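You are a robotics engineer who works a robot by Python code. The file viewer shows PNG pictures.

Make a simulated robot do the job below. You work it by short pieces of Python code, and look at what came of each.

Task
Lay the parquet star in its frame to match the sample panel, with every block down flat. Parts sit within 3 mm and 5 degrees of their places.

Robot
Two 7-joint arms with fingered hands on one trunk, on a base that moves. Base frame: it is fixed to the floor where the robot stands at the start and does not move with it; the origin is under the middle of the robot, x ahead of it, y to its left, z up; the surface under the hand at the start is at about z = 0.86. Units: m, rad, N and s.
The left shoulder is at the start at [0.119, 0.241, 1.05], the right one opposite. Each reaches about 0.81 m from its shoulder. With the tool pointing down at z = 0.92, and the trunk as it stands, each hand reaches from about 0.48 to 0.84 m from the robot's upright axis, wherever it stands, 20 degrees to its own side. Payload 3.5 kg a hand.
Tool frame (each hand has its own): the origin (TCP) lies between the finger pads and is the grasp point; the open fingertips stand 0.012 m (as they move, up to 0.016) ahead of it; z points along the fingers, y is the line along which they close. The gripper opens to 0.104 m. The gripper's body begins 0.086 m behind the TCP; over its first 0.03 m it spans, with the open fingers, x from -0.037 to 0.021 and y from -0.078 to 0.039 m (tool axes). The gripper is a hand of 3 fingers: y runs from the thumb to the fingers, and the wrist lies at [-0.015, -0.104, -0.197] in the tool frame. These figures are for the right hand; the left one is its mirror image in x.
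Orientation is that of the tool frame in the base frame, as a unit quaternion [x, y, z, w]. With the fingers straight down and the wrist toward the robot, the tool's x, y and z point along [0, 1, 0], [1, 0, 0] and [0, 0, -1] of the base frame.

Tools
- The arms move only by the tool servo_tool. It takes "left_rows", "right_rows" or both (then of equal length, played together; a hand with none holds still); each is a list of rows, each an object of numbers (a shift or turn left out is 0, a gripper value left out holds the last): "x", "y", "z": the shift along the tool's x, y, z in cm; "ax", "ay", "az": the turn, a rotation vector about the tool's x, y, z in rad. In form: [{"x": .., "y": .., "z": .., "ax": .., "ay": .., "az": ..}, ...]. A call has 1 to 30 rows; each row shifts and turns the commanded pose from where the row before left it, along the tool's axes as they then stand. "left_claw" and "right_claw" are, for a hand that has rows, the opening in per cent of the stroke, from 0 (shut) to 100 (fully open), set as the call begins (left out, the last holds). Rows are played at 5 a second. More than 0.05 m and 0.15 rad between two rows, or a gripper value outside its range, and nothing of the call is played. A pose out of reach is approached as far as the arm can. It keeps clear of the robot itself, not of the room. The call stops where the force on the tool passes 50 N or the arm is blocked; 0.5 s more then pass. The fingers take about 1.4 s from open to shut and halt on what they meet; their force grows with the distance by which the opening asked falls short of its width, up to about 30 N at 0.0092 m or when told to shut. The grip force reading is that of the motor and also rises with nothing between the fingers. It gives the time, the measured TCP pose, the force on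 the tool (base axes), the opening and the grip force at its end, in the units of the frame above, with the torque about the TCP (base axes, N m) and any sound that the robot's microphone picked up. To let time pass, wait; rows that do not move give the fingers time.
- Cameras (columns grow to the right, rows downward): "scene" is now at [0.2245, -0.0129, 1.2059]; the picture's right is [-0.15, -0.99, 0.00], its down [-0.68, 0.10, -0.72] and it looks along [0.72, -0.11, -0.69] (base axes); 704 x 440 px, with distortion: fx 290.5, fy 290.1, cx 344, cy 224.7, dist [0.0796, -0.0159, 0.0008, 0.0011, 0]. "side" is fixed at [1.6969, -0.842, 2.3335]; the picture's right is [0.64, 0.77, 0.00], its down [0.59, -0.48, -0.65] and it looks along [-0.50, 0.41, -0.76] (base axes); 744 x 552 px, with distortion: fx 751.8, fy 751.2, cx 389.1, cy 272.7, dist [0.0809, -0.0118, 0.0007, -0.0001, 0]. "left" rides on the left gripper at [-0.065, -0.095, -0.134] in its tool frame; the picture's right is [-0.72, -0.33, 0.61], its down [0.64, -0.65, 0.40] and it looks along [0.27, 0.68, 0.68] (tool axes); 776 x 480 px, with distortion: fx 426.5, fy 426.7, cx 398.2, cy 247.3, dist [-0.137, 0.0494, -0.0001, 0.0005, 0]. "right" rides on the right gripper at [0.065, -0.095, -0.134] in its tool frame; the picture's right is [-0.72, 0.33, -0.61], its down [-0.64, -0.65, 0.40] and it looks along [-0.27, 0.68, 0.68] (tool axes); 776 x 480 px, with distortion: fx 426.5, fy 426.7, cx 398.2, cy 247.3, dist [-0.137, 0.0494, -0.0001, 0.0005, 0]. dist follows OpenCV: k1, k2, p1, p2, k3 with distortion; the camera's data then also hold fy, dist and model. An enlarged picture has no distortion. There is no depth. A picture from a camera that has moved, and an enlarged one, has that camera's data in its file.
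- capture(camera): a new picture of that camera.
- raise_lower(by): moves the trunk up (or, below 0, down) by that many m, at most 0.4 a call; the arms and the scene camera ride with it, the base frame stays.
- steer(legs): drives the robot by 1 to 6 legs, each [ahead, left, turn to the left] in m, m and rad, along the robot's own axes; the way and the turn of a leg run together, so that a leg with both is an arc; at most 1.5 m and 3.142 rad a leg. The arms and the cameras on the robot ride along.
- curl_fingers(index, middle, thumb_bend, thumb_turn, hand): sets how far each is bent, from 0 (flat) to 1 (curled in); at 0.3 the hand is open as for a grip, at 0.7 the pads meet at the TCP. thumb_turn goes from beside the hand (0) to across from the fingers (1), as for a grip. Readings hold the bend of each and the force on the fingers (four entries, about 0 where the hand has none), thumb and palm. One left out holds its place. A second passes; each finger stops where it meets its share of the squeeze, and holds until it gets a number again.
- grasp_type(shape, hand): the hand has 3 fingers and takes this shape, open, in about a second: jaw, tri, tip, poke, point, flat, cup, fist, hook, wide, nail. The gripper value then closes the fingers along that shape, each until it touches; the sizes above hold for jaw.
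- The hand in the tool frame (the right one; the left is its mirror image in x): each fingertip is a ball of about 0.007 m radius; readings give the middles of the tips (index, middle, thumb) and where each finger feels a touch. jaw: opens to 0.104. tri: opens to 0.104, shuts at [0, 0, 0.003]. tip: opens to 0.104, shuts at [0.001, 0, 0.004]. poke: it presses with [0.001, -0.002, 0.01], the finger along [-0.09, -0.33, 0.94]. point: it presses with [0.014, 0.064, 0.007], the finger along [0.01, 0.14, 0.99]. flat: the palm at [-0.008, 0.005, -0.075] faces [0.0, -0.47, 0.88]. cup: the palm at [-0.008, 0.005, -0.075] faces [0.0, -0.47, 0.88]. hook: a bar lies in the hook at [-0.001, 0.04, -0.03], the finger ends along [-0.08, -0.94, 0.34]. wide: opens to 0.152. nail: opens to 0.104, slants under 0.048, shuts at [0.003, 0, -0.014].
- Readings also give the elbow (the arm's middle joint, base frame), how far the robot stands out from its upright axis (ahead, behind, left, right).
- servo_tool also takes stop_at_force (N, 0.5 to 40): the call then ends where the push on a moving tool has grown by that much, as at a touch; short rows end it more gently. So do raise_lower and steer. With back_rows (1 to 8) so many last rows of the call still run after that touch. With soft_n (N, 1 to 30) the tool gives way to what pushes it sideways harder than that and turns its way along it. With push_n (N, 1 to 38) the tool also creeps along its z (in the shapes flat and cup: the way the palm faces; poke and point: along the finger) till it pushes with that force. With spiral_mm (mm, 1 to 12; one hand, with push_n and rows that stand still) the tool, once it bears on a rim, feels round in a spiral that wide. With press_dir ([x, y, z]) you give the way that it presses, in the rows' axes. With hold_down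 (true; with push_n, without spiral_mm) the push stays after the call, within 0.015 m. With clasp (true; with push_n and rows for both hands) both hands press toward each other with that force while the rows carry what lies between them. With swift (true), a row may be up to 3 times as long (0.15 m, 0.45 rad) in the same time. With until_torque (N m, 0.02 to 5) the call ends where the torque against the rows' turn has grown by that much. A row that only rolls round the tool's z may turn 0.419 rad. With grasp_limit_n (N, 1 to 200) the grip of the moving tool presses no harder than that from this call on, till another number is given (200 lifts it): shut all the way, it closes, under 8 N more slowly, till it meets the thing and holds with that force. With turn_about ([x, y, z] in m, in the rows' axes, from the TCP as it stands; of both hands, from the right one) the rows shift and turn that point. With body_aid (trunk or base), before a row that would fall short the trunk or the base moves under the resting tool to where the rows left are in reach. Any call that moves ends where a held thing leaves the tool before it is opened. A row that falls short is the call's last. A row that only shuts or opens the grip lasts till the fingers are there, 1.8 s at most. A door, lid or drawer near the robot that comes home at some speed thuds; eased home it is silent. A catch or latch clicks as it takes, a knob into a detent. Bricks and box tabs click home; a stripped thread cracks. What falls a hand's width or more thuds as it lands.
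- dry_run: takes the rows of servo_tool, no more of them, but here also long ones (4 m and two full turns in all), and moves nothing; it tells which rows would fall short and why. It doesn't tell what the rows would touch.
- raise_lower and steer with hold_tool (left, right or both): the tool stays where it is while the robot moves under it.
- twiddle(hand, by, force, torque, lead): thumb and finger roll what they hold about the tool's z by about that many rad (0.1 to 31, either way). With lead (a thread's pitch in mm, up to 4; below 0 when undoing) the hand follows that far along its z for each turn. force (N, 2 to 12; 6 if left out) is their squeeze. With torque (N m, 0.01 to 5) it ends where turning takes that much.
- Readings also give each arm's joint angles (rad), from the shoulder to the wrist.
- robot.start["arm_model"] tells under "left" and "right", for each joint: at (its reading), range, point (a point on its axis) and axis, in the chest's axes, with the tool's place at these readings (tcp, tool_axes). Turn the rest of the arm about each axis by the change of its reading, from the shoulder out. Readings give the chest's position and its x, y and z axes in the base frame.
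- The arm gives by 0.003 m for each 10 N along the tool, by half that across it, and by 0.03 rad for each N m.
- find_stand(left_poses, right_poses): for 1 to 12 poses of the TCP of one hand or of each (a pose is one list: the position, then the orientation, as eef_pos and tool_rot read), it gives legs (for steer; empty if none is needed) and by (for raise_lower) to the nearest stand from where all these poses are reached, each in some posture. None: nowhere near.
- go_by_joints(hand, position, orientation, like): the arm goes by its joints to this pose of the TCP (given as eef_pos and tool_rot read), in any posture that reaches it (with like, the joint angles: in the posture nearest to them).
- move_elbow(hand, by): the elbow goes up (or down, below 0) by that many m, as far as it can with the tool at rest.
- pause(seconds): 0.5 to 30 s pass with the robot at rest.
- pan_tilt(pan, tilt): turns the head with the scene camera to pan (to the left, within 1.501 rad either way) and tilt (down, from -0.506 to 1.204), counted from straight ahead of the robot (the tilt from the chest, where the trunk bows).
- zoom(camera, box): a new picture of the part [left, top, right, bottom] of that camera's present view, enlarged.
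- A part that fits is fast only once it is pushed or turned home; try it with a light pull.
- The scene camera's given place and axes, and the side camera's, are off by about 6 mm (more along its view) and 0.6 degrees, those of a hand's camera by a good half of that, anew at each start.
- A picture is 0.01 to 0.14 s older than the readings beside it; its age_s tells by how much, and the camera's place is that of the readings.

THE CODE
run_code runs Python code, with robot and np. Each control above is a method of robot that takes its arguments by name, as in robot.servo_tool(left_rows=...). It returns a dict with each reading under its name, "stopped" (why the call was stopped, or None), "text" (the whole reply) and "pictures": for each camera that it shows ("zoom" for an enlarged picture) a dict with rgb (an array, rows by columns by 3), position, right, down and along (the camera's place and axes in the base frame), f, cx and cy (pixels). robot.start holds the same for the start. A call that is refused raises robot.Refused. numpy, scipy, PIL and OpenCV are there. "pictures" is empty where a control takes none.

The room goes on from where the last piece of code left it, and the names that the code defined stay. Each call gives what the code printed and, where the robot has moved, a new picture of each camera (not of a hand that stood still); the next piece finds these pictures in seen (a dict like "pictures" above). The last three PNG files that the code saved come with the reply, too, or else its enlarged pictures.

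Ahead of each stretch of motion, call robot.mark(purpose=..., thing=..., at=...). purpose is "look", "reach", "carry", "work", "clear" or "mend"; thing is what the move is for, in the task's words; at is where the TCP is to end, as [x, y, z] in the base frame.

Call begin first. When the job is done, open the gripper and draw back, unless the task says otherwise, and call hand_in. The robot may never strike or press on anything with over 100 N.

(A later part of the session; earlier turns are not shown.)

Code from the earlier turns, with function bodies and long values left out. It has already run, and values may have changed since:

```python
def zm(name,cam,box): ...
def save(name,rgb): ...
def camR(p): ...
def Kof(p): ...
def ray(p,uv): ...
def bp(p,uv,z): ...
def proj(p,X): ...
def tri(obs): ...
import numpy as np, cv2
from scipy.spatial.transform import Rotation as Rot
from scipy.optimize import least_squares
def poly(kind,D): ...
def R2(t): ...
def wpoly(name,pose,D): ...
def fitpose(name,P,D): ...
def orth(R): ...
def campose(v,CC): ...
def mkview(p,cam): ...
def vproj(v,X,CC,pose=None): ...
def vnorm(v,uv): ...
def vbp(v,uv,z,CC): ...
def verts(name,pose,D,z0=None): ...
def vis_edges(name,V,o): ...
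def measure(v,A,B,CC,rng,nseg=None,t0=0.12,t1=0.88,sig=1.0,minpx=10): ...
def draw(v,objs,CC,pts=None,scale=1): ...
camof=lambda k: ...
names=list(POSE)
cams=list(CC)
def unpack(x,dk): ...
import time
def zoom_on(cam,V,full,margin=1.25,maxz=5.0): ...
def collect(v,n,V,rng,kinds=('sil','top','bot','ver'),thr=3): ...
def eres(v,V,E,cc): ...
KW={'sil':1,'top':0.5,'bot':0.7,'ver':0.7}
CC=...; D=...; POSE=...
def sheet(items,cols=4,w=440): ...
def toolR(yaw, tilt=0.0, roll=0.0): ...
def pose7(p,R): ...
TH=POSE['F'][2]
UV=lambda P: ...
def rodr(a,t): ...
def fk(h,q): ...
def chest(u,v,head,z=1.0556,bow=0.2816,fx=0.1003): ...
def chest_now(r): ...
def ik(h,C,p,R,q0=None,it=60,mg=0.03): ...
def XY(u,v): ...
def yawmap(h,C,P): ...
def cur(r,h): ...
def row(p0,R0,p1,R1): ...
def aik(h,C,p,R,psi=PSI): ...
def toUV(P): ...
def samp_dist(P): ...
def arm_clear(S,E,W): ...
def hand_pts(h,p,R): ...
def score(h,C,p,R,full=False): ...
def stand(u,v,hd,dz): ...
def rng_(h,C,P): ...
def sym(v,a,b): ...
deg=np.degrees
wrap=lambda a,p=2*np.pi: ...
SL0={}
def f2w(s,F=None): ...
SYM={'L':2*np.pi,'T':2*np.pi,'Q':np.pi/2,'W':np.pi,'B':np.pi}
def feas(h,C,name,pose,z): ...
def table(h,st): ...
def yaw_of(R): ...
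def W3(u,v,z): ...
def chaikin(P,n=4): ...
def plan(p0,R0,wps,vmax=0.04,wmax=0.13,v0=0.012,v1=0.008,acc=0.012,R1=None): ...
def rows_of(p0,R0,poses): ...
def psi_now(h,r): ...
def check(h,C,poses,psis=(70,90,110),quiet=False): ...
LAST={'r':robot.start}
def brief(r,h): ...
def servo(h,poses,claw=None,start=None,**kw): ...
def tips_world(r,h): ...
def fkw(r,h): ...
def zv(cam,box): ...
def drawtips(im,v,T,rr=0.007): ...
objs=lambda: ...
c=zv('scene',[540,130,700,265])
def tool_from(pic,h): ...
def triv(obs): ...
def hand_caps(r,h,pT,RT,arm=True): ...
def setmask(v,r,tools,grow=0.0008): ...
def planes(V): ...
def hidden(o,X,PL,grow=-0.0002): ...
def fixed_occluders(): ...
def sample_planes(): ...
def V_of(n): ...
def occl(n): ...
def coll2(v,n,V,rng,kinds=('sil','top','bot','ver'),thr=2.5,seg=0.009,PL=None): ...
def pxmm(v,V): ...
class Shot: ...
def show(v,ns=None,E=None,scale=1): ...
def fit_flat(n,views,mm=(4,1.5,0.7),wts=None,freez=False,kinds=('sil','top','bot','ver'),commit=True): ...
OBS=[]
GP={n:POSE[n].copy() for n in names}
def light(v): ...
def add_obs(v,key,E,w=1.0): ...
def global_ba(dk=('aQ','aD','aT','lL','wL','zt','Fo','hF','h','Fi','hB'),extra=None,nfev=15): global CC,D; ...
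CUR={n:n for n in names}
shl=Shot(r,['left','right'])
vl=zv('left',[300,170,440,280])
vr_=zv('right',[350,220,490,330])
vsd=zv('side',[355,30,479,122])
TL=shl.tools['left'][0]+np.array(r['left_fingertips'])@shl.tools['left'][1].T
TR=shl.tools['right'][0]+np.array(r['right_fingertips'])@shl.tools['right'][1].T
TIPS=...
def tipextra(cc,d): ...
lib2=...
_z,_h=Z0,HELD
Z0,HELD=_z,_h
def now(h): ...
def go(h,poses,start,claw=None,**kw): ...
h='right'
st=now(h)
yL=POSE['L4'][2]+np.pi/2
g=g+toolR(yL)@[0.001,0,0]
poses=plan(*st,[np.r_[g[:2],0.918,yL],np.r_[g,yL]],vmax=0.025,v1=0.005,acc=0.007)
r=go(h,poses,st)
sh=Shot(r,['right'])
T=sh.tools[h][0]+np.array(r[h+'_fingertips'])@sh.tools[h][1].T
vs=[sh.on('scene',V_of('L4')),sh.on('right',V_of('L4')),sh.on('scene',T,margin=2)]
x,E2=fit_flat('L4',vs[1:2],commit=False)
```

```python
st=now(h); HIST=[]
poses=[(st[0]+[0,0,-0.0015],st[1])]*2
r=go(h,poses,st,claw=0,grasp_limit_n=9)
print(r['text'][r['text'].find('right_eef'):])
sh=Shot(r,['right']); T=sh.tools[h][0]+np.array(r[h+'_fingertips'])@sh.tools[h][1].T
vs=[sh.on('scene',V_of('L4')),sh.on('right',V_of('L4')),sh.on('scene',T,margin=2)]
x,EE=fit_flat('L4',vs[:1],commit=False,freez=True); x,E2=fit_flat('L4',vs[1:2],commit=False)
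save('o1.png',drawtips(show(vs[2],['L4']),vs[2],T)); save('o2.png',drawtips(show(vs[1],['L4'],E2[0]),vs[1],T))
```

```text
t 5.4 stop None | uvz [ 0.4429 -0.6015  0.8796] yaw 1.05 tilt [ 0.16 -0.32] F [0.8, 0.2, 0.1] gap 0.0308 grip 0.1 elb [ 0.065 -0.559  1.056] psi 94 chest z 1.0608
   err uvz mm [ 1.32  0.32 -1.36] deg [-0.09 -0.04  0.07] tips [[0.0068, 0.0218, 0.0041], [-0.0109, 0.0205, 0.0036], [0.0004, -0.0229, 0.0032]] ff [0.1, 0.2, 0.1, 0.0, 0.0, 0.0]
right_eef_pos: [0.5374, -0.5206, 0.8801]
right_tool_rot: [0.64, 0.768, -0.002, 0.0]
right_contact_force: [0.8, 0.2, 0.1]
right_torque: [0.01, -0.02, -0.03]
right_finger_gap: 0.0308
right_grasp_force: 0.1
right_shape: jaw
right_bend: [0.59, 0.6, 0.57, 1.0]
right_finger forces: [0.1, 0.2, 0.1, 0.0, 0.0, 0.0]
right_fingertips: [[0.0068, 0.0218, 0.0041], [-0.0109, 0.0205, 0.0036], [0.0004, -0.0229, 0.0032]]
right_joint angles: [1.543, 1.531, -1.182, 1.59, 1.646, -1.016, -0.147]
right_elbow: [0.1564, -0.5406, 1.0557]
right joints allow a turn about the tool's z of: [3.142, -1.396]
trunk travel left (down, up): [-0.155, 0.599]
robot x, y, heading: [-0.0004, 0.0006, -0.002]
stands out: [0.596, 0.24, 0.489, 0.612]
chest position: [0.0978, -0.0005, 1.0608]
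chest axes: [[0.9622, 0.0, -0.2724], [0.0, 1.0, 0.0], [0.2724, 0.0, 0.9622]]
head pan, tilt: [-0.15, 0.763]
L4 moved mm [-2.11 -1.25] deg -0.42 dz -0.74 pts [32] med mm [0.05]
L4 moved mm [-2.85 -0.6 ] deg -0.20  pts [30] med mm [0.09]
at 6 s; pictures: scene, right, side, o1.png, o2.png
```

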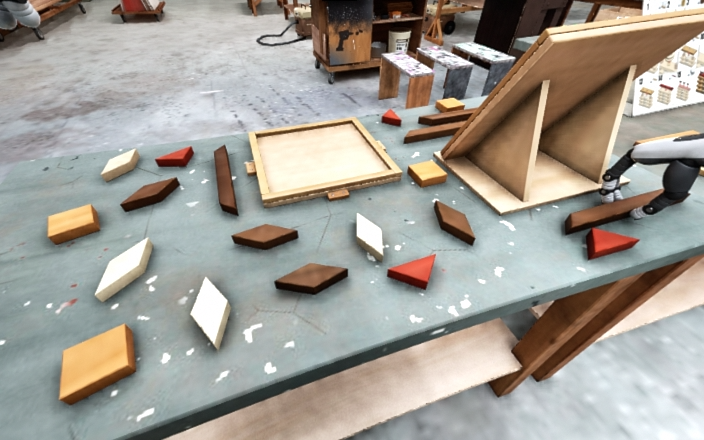

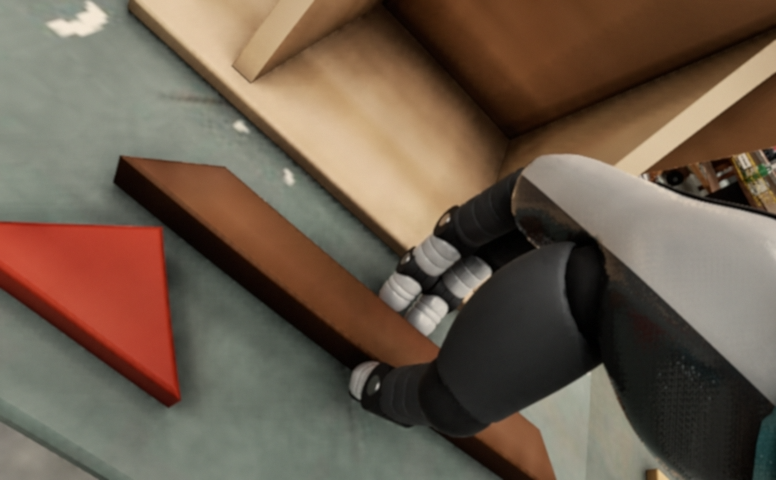

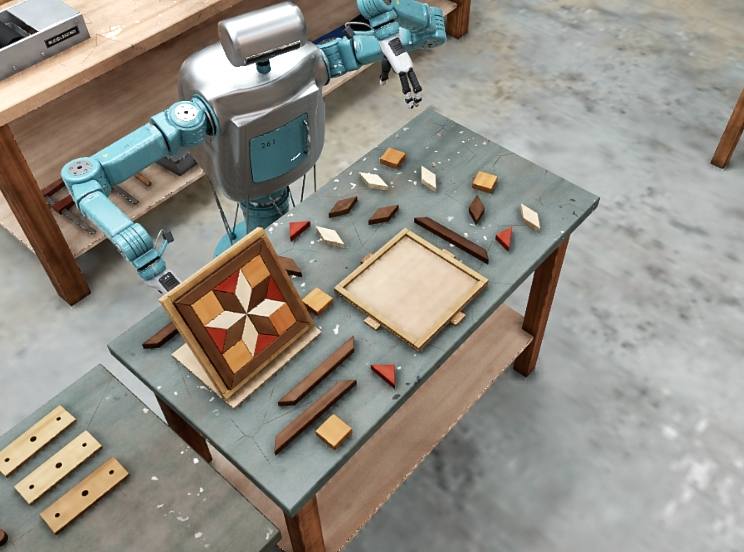

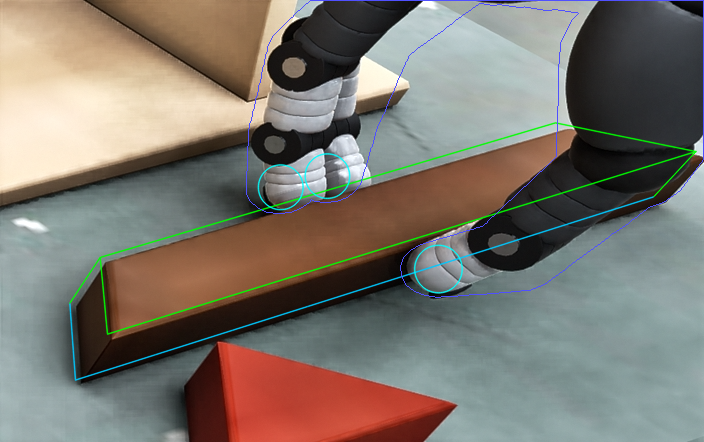

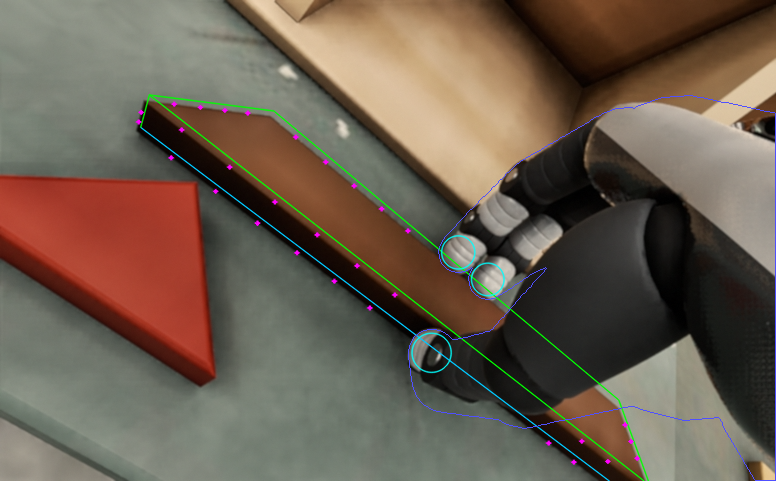

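```python
cp=robot.capture(camera='right'); print([k for k in cp if k!='pictures'],cp['text'])
print(open('now.json').read()[:600])
r=robot.pause(seconds=0.5); LAST['r']=r
print(r['text'][r['text'].find('right_eef'):])
p_,R_=now(h); print(p_,toUV(p_),fkw(r,h)[0])
sh=Shot(r,['right'])
x,E=fit_flat('T3',[sh.on('right',V_of('T3'))],commit=False)
x,E=fit_flat('T3',[sh.on('scene',V_of('T3'))],commit=False)
```

```text
['stopped', 'text', 'taken'] taken
{"scene": "pics/128_scene", "right": "pics/128_right", "left": "pics/128_left", "side": "pics/128_side"}
right_eef_pos: [0.5375, -0.5206, 0.8804]
right_tool_rot: [0.64, 0.768, -0.001, 0.0]
right_contact_force: [1.4, 0.2, 0.9]
right_mean force: [0.72, -0.02, 0.26]
right_torque: [0.01, -0.01, 0.0]
right_finger_gap: 0.0229
right_grasp_force: 8.8
right_shape: jaw
right_bend: [0.63, 0.63, 0.59, 1.0]
right_finger forces: [0.5, 0.7, 0.1, 0.0, 1.2, 0.0]
right_fingertips: [[0.0061, 0.0161, 0.0051], [-0.0112, 0.0158, 0.0044], [0.0004, -0.0229, 0.0032]]
right_touch: [[0.0062, 0.0107, 0.0046], [-0.0112, 0.0096, 0.0041], [0.0007, -0.0161, 0.0027]]
right_joint angles: [1.543, 1.531, -1.182, 1.59, 1.646, -1.016, -0.147]
right_elbow: [0.1564, -0.5406, 1.0557]
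trunk travel left (down, up): [-0.155, 0.599]
robot x, y, heading: [-0.0004, 0.0006, -0.002]
stands out: [0.593, 0.24, 0.489, 0.612]
chest position: [0.0978, -0.0005, 1.0609]
chest axes: [[0.9622, 0.0, -0.2724], [0.0, 1.0, 0.0], [0.2724, 0.0, 0.9622]]
head pan, tilt: [-0.15, 0.763]
[ 0.5358 -0.5205  0.8798] [[ 0.4429 -0.6015  0.8798]] [ 0.5357 -0.5214  0.8805]
T3 moved mm [-0.49 -0.51] deg 0.08  pts [25] med mm [0.1]
T3 moved mm [ 0.01 -0.08] deg -0.04  pts [40] med mm [0.06]
at 6 s; pictures: scene, right, side, 135_zoom.png, 136_zoom.png
```

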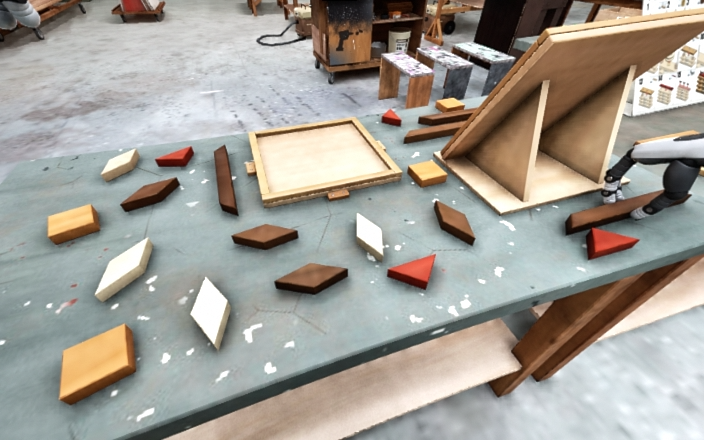

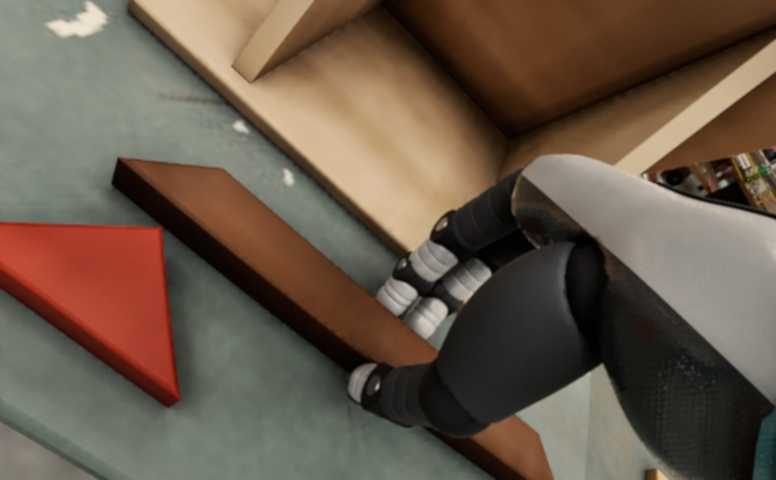

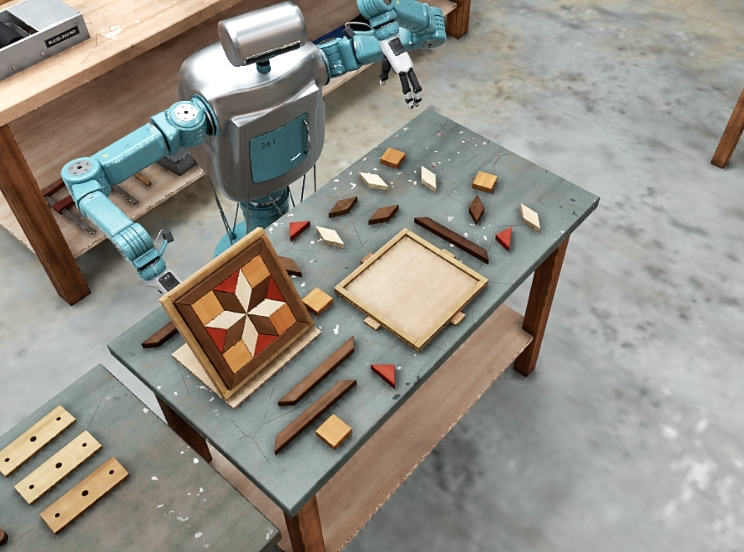

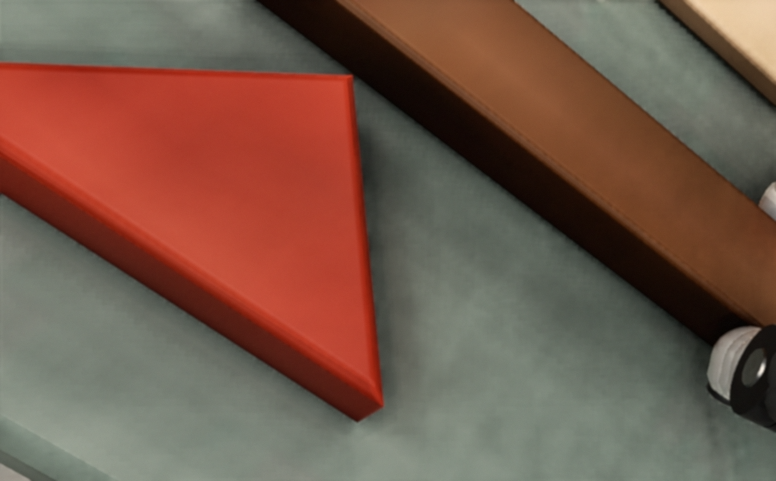

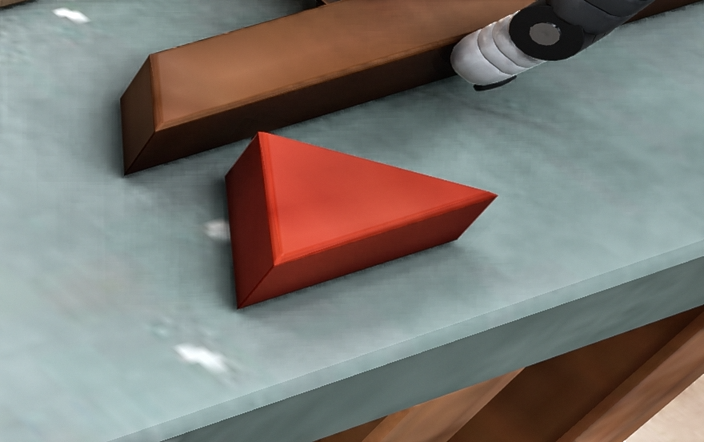

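```python
st=now(h)
r=go(h,[st]*3,st,claw=0,grasp_limit_n=18)
print(r['text'][r['text'].find('right_eef'):r['text'].find('right_joint')])
```

```text
t 6.8 stop None | uvz [ 0.4438 -0.6027  0.8814] yaw 1.03 tilt [-0.16  0.25] F [1.0, 0.7, 0.4] gap 0.018 grip 17.9 elb [ 0.067 -0.562  1.055] psi 94 chest z 1.0609
   err uvz mm [ 0.94 -1.25  1.54] deg [ 0.62 -0.19 -0.01] tips [[0.006, 0.0141, 0.004], [-0.0109, 0.0139, 0.0032], [0.0003, -0.0212, 0.0029]] ff [9.4, 7.2, 0.1, 0.2, 16.2, 0.1]
right_eef_pos: [0.5356, -0.5221, 0.8802]
right_tool_rot: [0.64, 0.769, 0.003, -0.001]
right_contact_force: [1.0, 0.7, 0.4]
right_mean force: [0.01, 0.21, 0.65]
right_torque: [-0.02, 0.0, -0.01]
right_finger_gap: 0.018
right_grasp_force: 17.9
right_shape: jaw
right_bend: [0.65, 0.64, 0.6, 1.0]
right_finger forces: [9.4, 7.2, 0.1, 0.2, 16.2, 0.1]
right_fingertips: [[0.006, 0.0141, 0.004], [-0.0109, 0.0139, 0.0032], [0.0003, -0.0212, 0.0029]]
right_touch: [[0.0063, 0.0102, 0.0047], [-0.0106, 0.0103, 0.004], [-0.0002, -0.0154, 0.0024]]
at 7 s; pictures: scene, right, side
```

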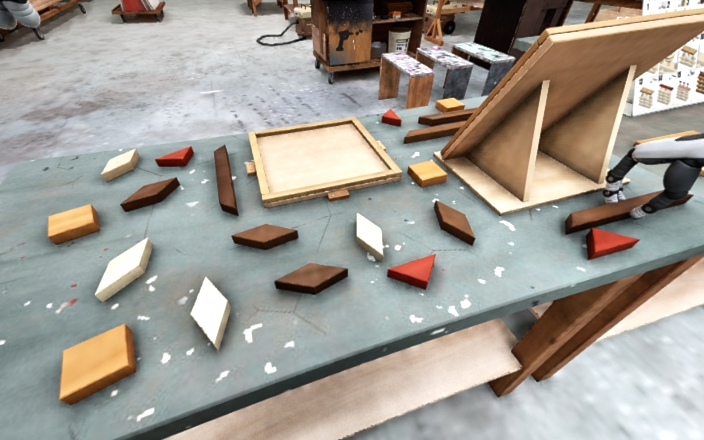

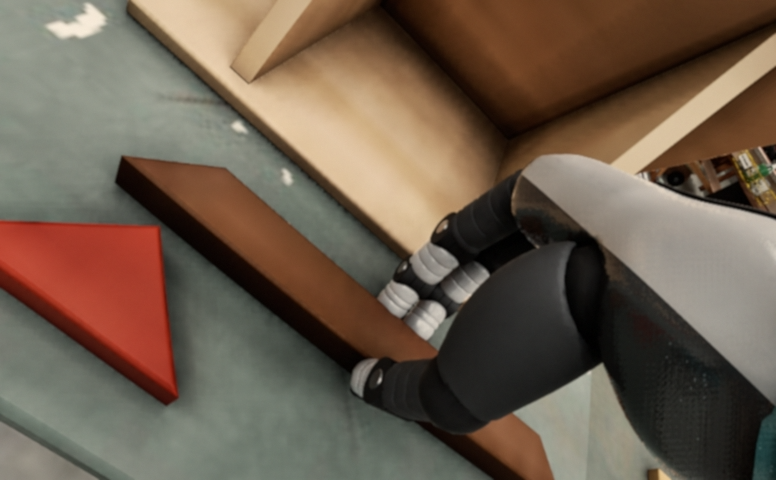

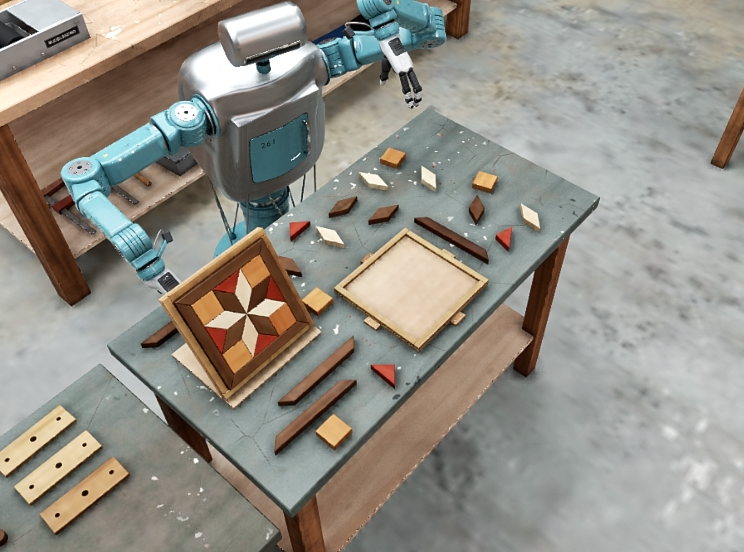

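```python
# pose of the strip in the hand, measured while it still lies on the table
sh=Shot(r,['right']); v=sh.on('right',V_of('L4'))
x,E=fit_flat('L4',[v]); pT,RT=sh.tools[h]
def pose6(n): return np.r_[POSE[n][:2],D['zt']+Z0.get(n,0)],Rot.from_euler('z',POSE[n][2]).as_matrix()
pb,Rb=pose6('L4'); INH={'L4':(RT.T@(pb-pT),RT.T@Rb)}; print(INH['L4'][0],deg(Rot.from_matrix(INH['L4'][1]@np.diag([-1,1,-1])).as_rotvec()))
slot=f2w(SL0['Lnear']+[0.003,0,0]); yS=slot[2]+np.pi/2
hov=np.r_[slot[:2],D['zt']+D['hF']+0.005]-toolR(yS)@INH['L4'][0]; print(hov)
st=sh.tools[h]; y0=yaw_of(st[1]); u0=toUV(st[0])[0]
poses=plan(*st,[np.r_[st[0][:2],0.925,y0],np.r_[W3(0.445,-0.54,0.93),y0],np.r_[W3(0.45,-0.2,0.945),yS],np.r_[hov[:2],0.935,yS],np.r_[hov,yS]],v0=0.008,v1=0.006,acc=0.009)
check(h,chest_now(r),poses,psis=(95,110))
robot.mark(purpose='carry',thing='border strip',at=[float(hov[0]),float(hov[1]),0.892])
r=go(h,poses,st)
```

```text
L4 moved mm [-2.06 -1.34] deg -1.34  pts [28] med mm [0.11]
[ 0.0001 -0.0041  0.0183] [ 0.1538 -0.2558  1.2231]
[ 0.7036 -0.0587  0.9067]
21 rows; hand-sample 0.029; reach 0.293..0.512 margin [0.17 0.22] arm clear [0.092 0.054]
t 11.5 stop None | uvz [ 0.6822 -0.1709  0.9048] yaw 0.32 tilt [-0.02 -0.01] F [-0.7, 1.3, -1.0] gap 0.0181 grip 18.3 elb [ 0.361 -0.356  1.047] psi 103 chest z 1.0604
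   err uvz mm [-2.18  2.7  -1.85] deg [-0.01 -0.02  0.38] tips [[0.0051, 0.014, 0.0043], [-0.0109, 0.0139, 0.0032], [0.0008, -0.0209, 0.0036]] ff [9.3, 6.4, 0.0, 0.0, 15.8, 0.0]
at 11 s; pictures: scene, right, side, 145_zoom.png
```

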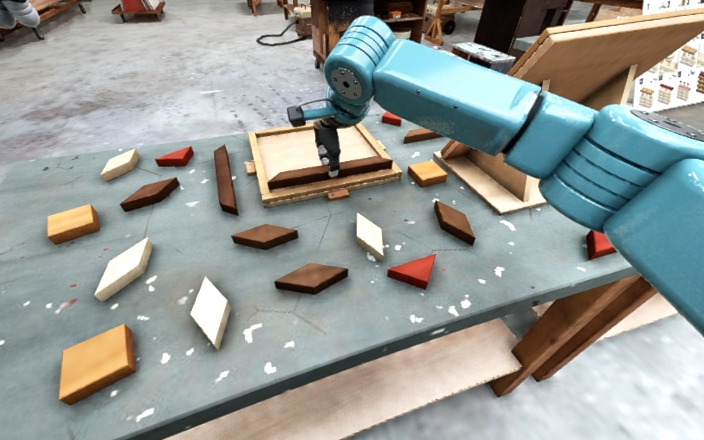

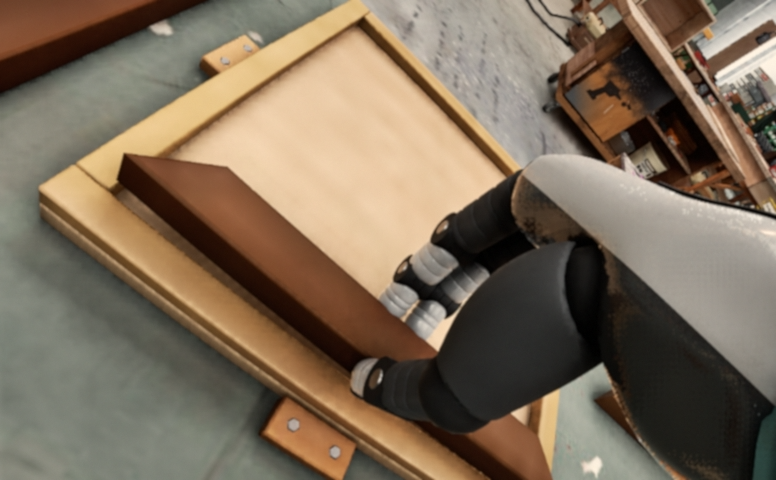

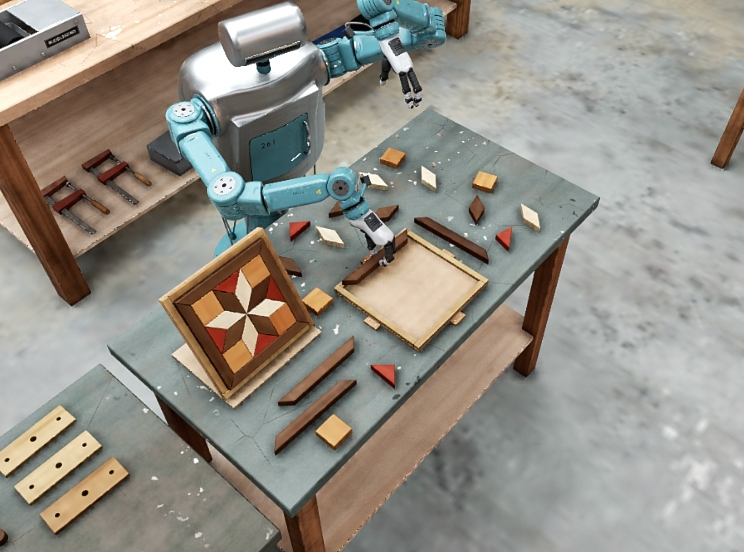

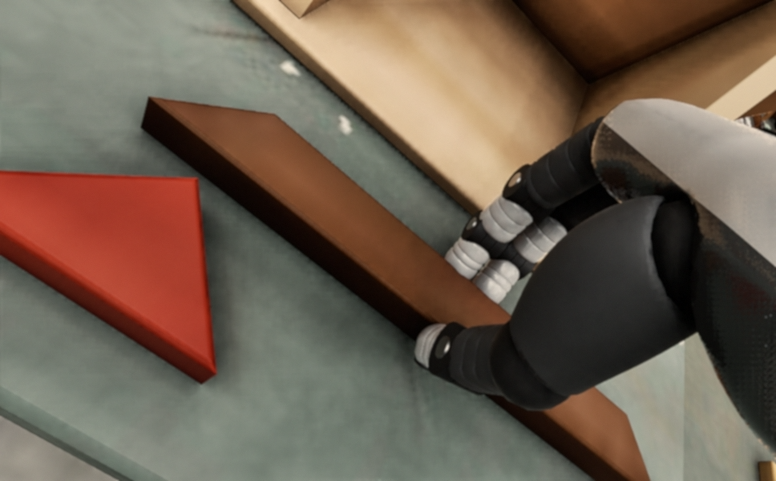

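```python
lib3=r'''
def V6(n,p,R):
    P=poly(n[0],D); e=np.ones((len(P),1)); return np.vstack([np.c_[P,e*D['h']],np.c_[P,e*0]])@R.T+p
PRI={'scene':[.0012]*3+[.004]*3,'side':[.0003]*3+[.0004]*3,'left':[.0015]*3+[.006]*3,'right':[.0015]*3+[.006]*3}
def frame_views(sh,h,held=None,tiles=True):
    VF=V_of('F')[:4]; VF=np.vstack([VF,VF+[0,0,0.012],VF-[0,0,0.02]]); vs=[]
    for c in('scene','side'):
        uv=vproj(sh.full[c],VF.mean(0),CC)[0]; H,W=sh.full[c]['rgb'].shape[:2]
        if 0<uv[0]<W and 0<uv[1]<H: vs.append(sh.on(c,VF,margin=1.03))
    if h:
        f=sh.full[h]; g=np.array([[a,b] for a in np.linspace(-.137,.137,15) for b in np.linspace(-.137,.137,15)])@R2(POSE['F'][2]).T+POSE['F'][:2]
        g=np.c_[g,np.full(len(g),D['zt']+0.024)]; o,Rc=campose(f,CC); g=g[((g-o)@Rc[2])>0.5*np.linalg.norm(g-o,axis=1)]
        uv=vproj(f,g,CC); uv=uv[(uv>0).all(1)&(uv[:,0]<775)&(uv[:,1]<479)]; uv=uv[~f['mask'][uv[:,1].astype(int),uv[:,0].astype(int)]]
        for l,t in((0,0),(388,0),(0,240),(388,240)):
            if ((uv[:,0]>=l)&(uv[:,0]<l+388)&(uv[:,1]>=t)&(uv[:,1]<t+240)).sum()>=3: vs.append(sh.box(h,[l,t,l+388,t+240]))
        if held and held[0]!='L': vs.append(sh.on(h,V_of(held),margin=1.15))
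    return vs
def joint(sh,vs,h,held=None,free=(),fixed=('F',),mm=(3,1.2,0.6),inh_sig=None,verbose=True,psig=0.002):
    """per-shot camera poses + held block (6 dof) + laid blocks (3 dof), against the frame"""
    global CC
    CC0={k:c.copy() for k,c in CC.items()}; cs=sorted({v['cam'] for v in vs}); free=list(free); nc=6*len(cs)
    P0={n:POSE[n].copy() for n in free}; x=np.zeros(nc+6+3*len(free))
    def tool(cc):
        f=sh.full[h]; o0,R0=campose(f,CC0); o1,R1=campose(f,cc); dR=R1.T@R0; pT,RT=sh.tools[h]
        return o1+dR@(pT-o0),dR@RT
    def un(x):
        cc=dict(CC0)
        for i,c in enumerate(cs): cc[c]=CC0[c]+x[6*i:6*i+6]
        VV={n:V_of(n) for n in fixed}; pb=Rb=None
        for i,n in enumerate(free): VV[n]=verts(n,P0[n]+x[nc+6+3*i:nc+9+3*i],D,D['zt']+Z0.get(n,0))
        if held:
            pT,RT=tool(cc); pb=pT+RT@(INH[held][0]+x[nc:nc+3]); Rb=RT@Rot.from_rotvec(x[nc+3:nc+6]).as_matrix()@INH[held][1]; VV[held]=V6(held,pb,Rb)
        return cc,VV,pb,Rb
    sig=np.concatenate([PRI[c] for c in cs]+[inh_sig or [.002,.002,.0012,.03,.02,.03]]+[[psig,psig,psig*15]]*len(free))
    try:
        for it,m in enumerate(mm):
            CC,VV,pb,Rb=un(x)
            if held: HELD[held]=VV[held]
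            for i,n in enumerate(free): POSE[n]=P0[n]+x[nc+6+3*i:nc+9+3*i]
            PLS={n:occl(n) for n in VV}; L=[]
            for v in vs:
                o,Rc=campose(v,CC); H,W=v['rgb'].shape[:2]
                for n,V in VV.items():
                    if it==0 and n in free and len(mm)>2: continue
                    if n!='F':
                        if ((V-o)@Rc[2]).min()<0.02: continue
                        uv=vproj(v,V,CC)
                        if uv[:,0].max()<0 or uv[:,1].max()<0 or uv[:,0].min()>W or uv[:,1].min()>H: continue
                    k=v['f']/max(np.linalg.norm(V.mean(0)-o)*0.9,0.15)/1000
                    E=coll2(v,n,V,max(2.,round(m*k*2)/2),PL=PLS[n],seg=0.018 if n=='F' else 0.012 if n[0]=='L' else 0.008)
                    if not E: continue
                    dist=np.array([((V[e[0]]+e[3]*(V[e[1]]-V[e[0]]))-o)@Rc[2] for e in E]); kk=v['f']/dist/1000
                    sg=np.sqrt(0.15**2+(0.35/kk)**2)
                    L.append((v,n,E,np.array([KW[e[2]] for e in E])/kk/sg*(0.7 if n=='F' else 1),kk))
            def f(x):
                cc,VV,_,_=un(x); return np.concatenate([eres(v,VV[n],E,cc)*w for v,n,E,w,kk in L]+[np.tile(x/sig/3,9)])
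            s=least_squares(f,x,loss='soft_l1' if it==0 else 'cauchy',x_scale=sig,max_nfev=10); x=s.x
        cc,VV,pb,Rb=un(x); CC=cc
        for i,n in enumerate(free): POSE[n]=P0[n]+x[nc+6+3*i:nc+9+3*i]
        out=dict(cc=cc,L=L,x=x,VV=VV,vs=vs)
        if h in cs: out['tool']=tool(cc)
        if held:
            HELD[held]=VV[held]; out['pb'],out['Rb']=pb,Rb; pT,RT=out['tool']; out['inh']=(RT.T@(pb-pT),RT.T@Rb)
        out['ims']=[show(v,list(VV),[e for vv,n,E,w,kk in L if vv is v for e in E]) for v in vs]
        if verbose:
            for i,c in enumerate(cs): print('  cam',c,(x[6*i:6*i+6]*1000).round(1),end=';')
            print()
            for n in VV:
                st={}
                for v,m_,E,w,kk in L:
                    if m_==n: st.setdefault(v['cam'],[]).extend(np.abs(eres(v,VV[n],E,cc))/kk)
                if n==held or n=='F' or verbose>1: print('  ',n,{c:(len(e),round(float(np.median(e)),2)) for c,e in st.items()})
            if held: print('   in-hand change',(x[nc:nc+3]*1000).round(2),deg(x[nc+3:nc+6]).round(2))
    finally: CC=CC0
    return out
def w2f(p):
    F=POSE['F']; return np.r_[R2(F[2]).T@(np.array(p[:2])-F[:2]),p[2]-F[2]]
def held_rep(J,n,slot):
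    pb,Rb=J['pb'],J['Rb']; q=w2f([pb[0],pb[1],np.arctan2(Rb[1,0],Rb[0,0])]); e=q-SL0[slot]
    z=(J['VV'][n][len(J['VV'][n])//2:,2]-D['zt']-D['hB'])*1000
    print('   held vs slot: du,dv mm',(e[:2]*1000).round(2),'dyaw %.2f'%deg(wrap(e[2],SYM[n[0]])),'bottom over floor mm',z.round(1),'tilt',deg(np.r_[Rb[:2,2]@R2(POSE['F'][2])]).round(2))
    if 'tool' in J: print('   tool uvz',toUV(J['tool'][0])[0],'yaw %.2f'%deg(wrap(yaw_of(J['tool'][1])-TH)))
'''
open('lib3.py','w').write(lib3); exec(lib3)
sh=Shot(r,['right']); pT,RT=sh.tools[h]; HELD['L4']=V6('L4',pT+RT@INH['L4'][0],RT@INH['L4'][1])
vs=frame_views(sh,h,'L4'); t0=time.time()
J=joint(sh,vs,h,'L4'); held_rep(J,'L4','Lnear'); print(time.time()-t0,len(vs))
save('o1.png',J['ims'][0]); save('o2.png',J['ims'][1]); save('o3.png',sheet(J['ims'][2:],2,776))
```

```text
cam right [ 0.7  1.2  0.4 -0.6  0.5  0.5];  cam scene [-0.  -0.8  0.  -1.1 -0.2 -0.1];  cam side [ 0.  -0.   0.  -0.   0.1 -0. ];
   F {'scene': (102, 0.14), 'side': (125, 0.2), 'right': (77, 0.15)}
   L4 {'scene': (43, 0.06), 'side': (36, 0.13), 'right': (22, 0.11)}
   in-hand change [-0.37 -1.07 -1.28] [0.04 0.19 0.6 ]
   held vs slot: du,dv mm [-0.53  0.84] dyaw -1.49 bottom over floor mm [13.9 13.8 13.5 13.5] tilt [0.17 0.09]
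   tool uvz [ 0.6819 -0.1724  0.9045] yaw 0.27
3.9666528701782227 6
at 11 s; pictures: o1.png, o2.png, o3.png
```

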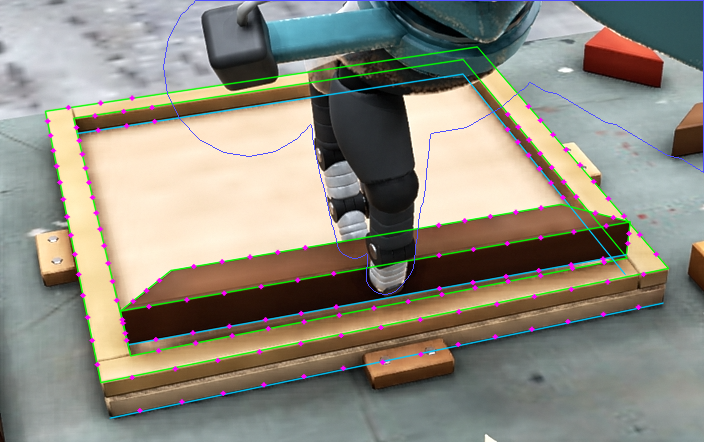

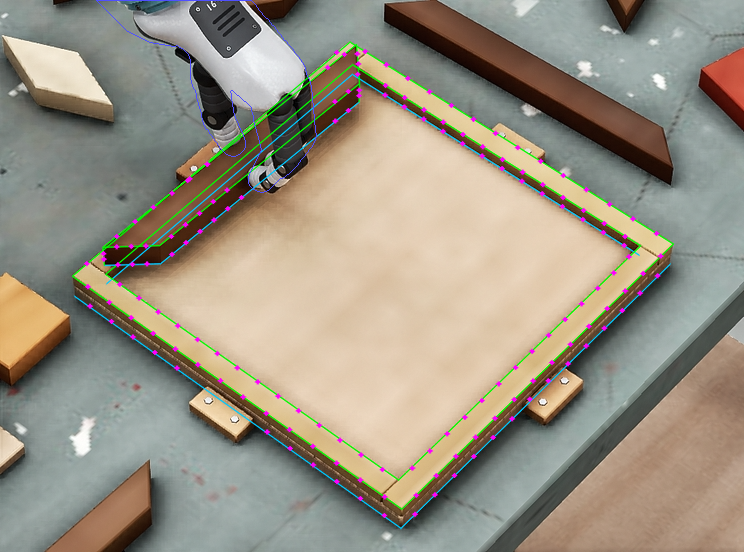

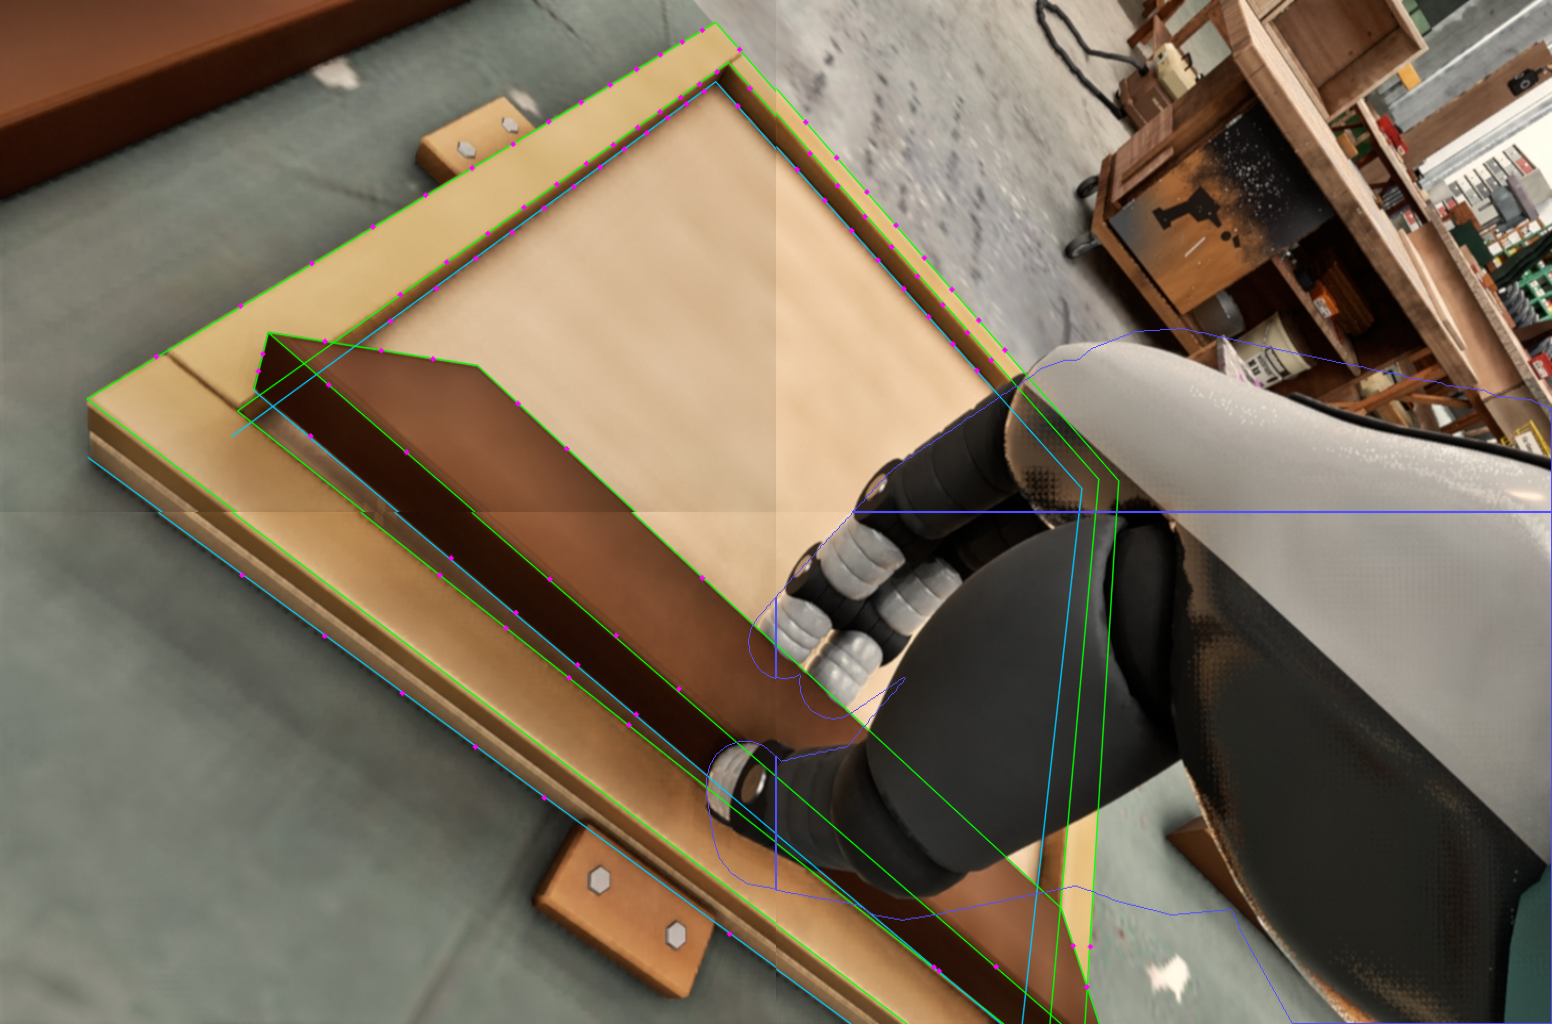

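```python
def tool_for(J,n,q,zb,level=True):
    """tool pose that puts held block n at frame pose q with its bottom zb over the floor"""
    w=f2w(np.array(q,float)); y=np.arctan2(J['Rb'][1,0],J['Rb'][0,0]); y=y+wrap(w[2]-y,SYM[n[0]])
    Rb=Rot.from_euler('z',y).as_matrix(); pb=np.r_[w[:2],D['zt']+D['hB']+zb]
    if not level: Rb=Rot.from_euler('z',y-np.arctan2(J['Rb'][1,0],J['Rb'][0,0])).as_matrix()@J['Rb']
    RT=Rb@J['inh'][1].T; return pb-RT@J['inh'][0],RT
INH['L4']=J['inh']
eL=D['Fi']/2-D['wL']/2; print(eL)
q=np.array([-eL+0.002,0,SL0['Lnear'][2]])
poses=[tool_for(J,'L4',q,z) for z in(0.013,0.0115,0.009,0.0072,0.006)]
r=go(h,poses,J['tool'],stop_at_force=4)
def hover(n,slot,free=(),fixed=('F',),hh=None,pics=True,**kw):
    global sh,vs
    hh=hh or h; sh=Shot(LAST['r'],[hh]); pT,RT=sh.tools[hh]; HELD[n]=V6(n,pT+RT@INH[n][0],RT@INH[n][1])
    vs=frame_views(sh,hh,n); J=joint(sh,vs,hh,n,free=free,fixed=fixed,**kw); held_rep(J,n,slot); INH[n]=J['inh']
    if pics:
        k=sum(v['cam'] in('scene','side') for v in vs)
        save('o1.png',sheet(J['ims'][:k],2,700)); save('o2.png',sheet(J['ims'][k:],2,700))
    return J
J=hover('L4','Lnear')
```

```text
0.10912530629151487
t 12.9 stop None | uvz [ 0.6846 -0.1737  0.8972] yaw 1.64 tilt [-0.18 -0.06] F [-0.4, 0.0, -0.5] gap 0.0181 grip 18.1 elb [ 0.359 -0.354  1.043] psi 104 chest z 1.0604
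   err uvz mm [ 0.79 -0.56  0.33] deg [-0.12 -0.01 -0.12] tips [[0.0059, 0.0142, 0.0045], [-0.0109, 0.0139, 0.0032], [0.0007, -0.0201, 0.0025]] ff [9.8, 7.0, 0.0, 0.0, 16.8, 0.0]
  cam right [-0.4  0.   0.6 -2.1 -0.4 -0.3];  cam scene [ 0.2 -0.5 -0.3 -1.  -0.6  0.3];  cam side [ 0.  -0.   0.1 -0.1  0.2 -0.1];
   F {'scene': (98, 0.15), 'side': (132, 0.2), 'right': (78, 0.14)}
   L4 {'scene': (30, 0.06), 'side': (35, 0.1), 'right': (20, 0.07)}
   in-hand change [-0.15 -0.37 -0.22] [ 0.13 -0.01  0.09]
   held vs slot: du,dv mm [ 1.81 -0.85] dyaw -0.26 bottom over floor mm [6.2 6.  5.4 5.5] tilt [0.25 0.17]
   tool uvz [ 0.6846 -0.1738  0.8964] yaw 1.59
at 13 s; pictures: scene, right, side, o1.png, o2.png
```

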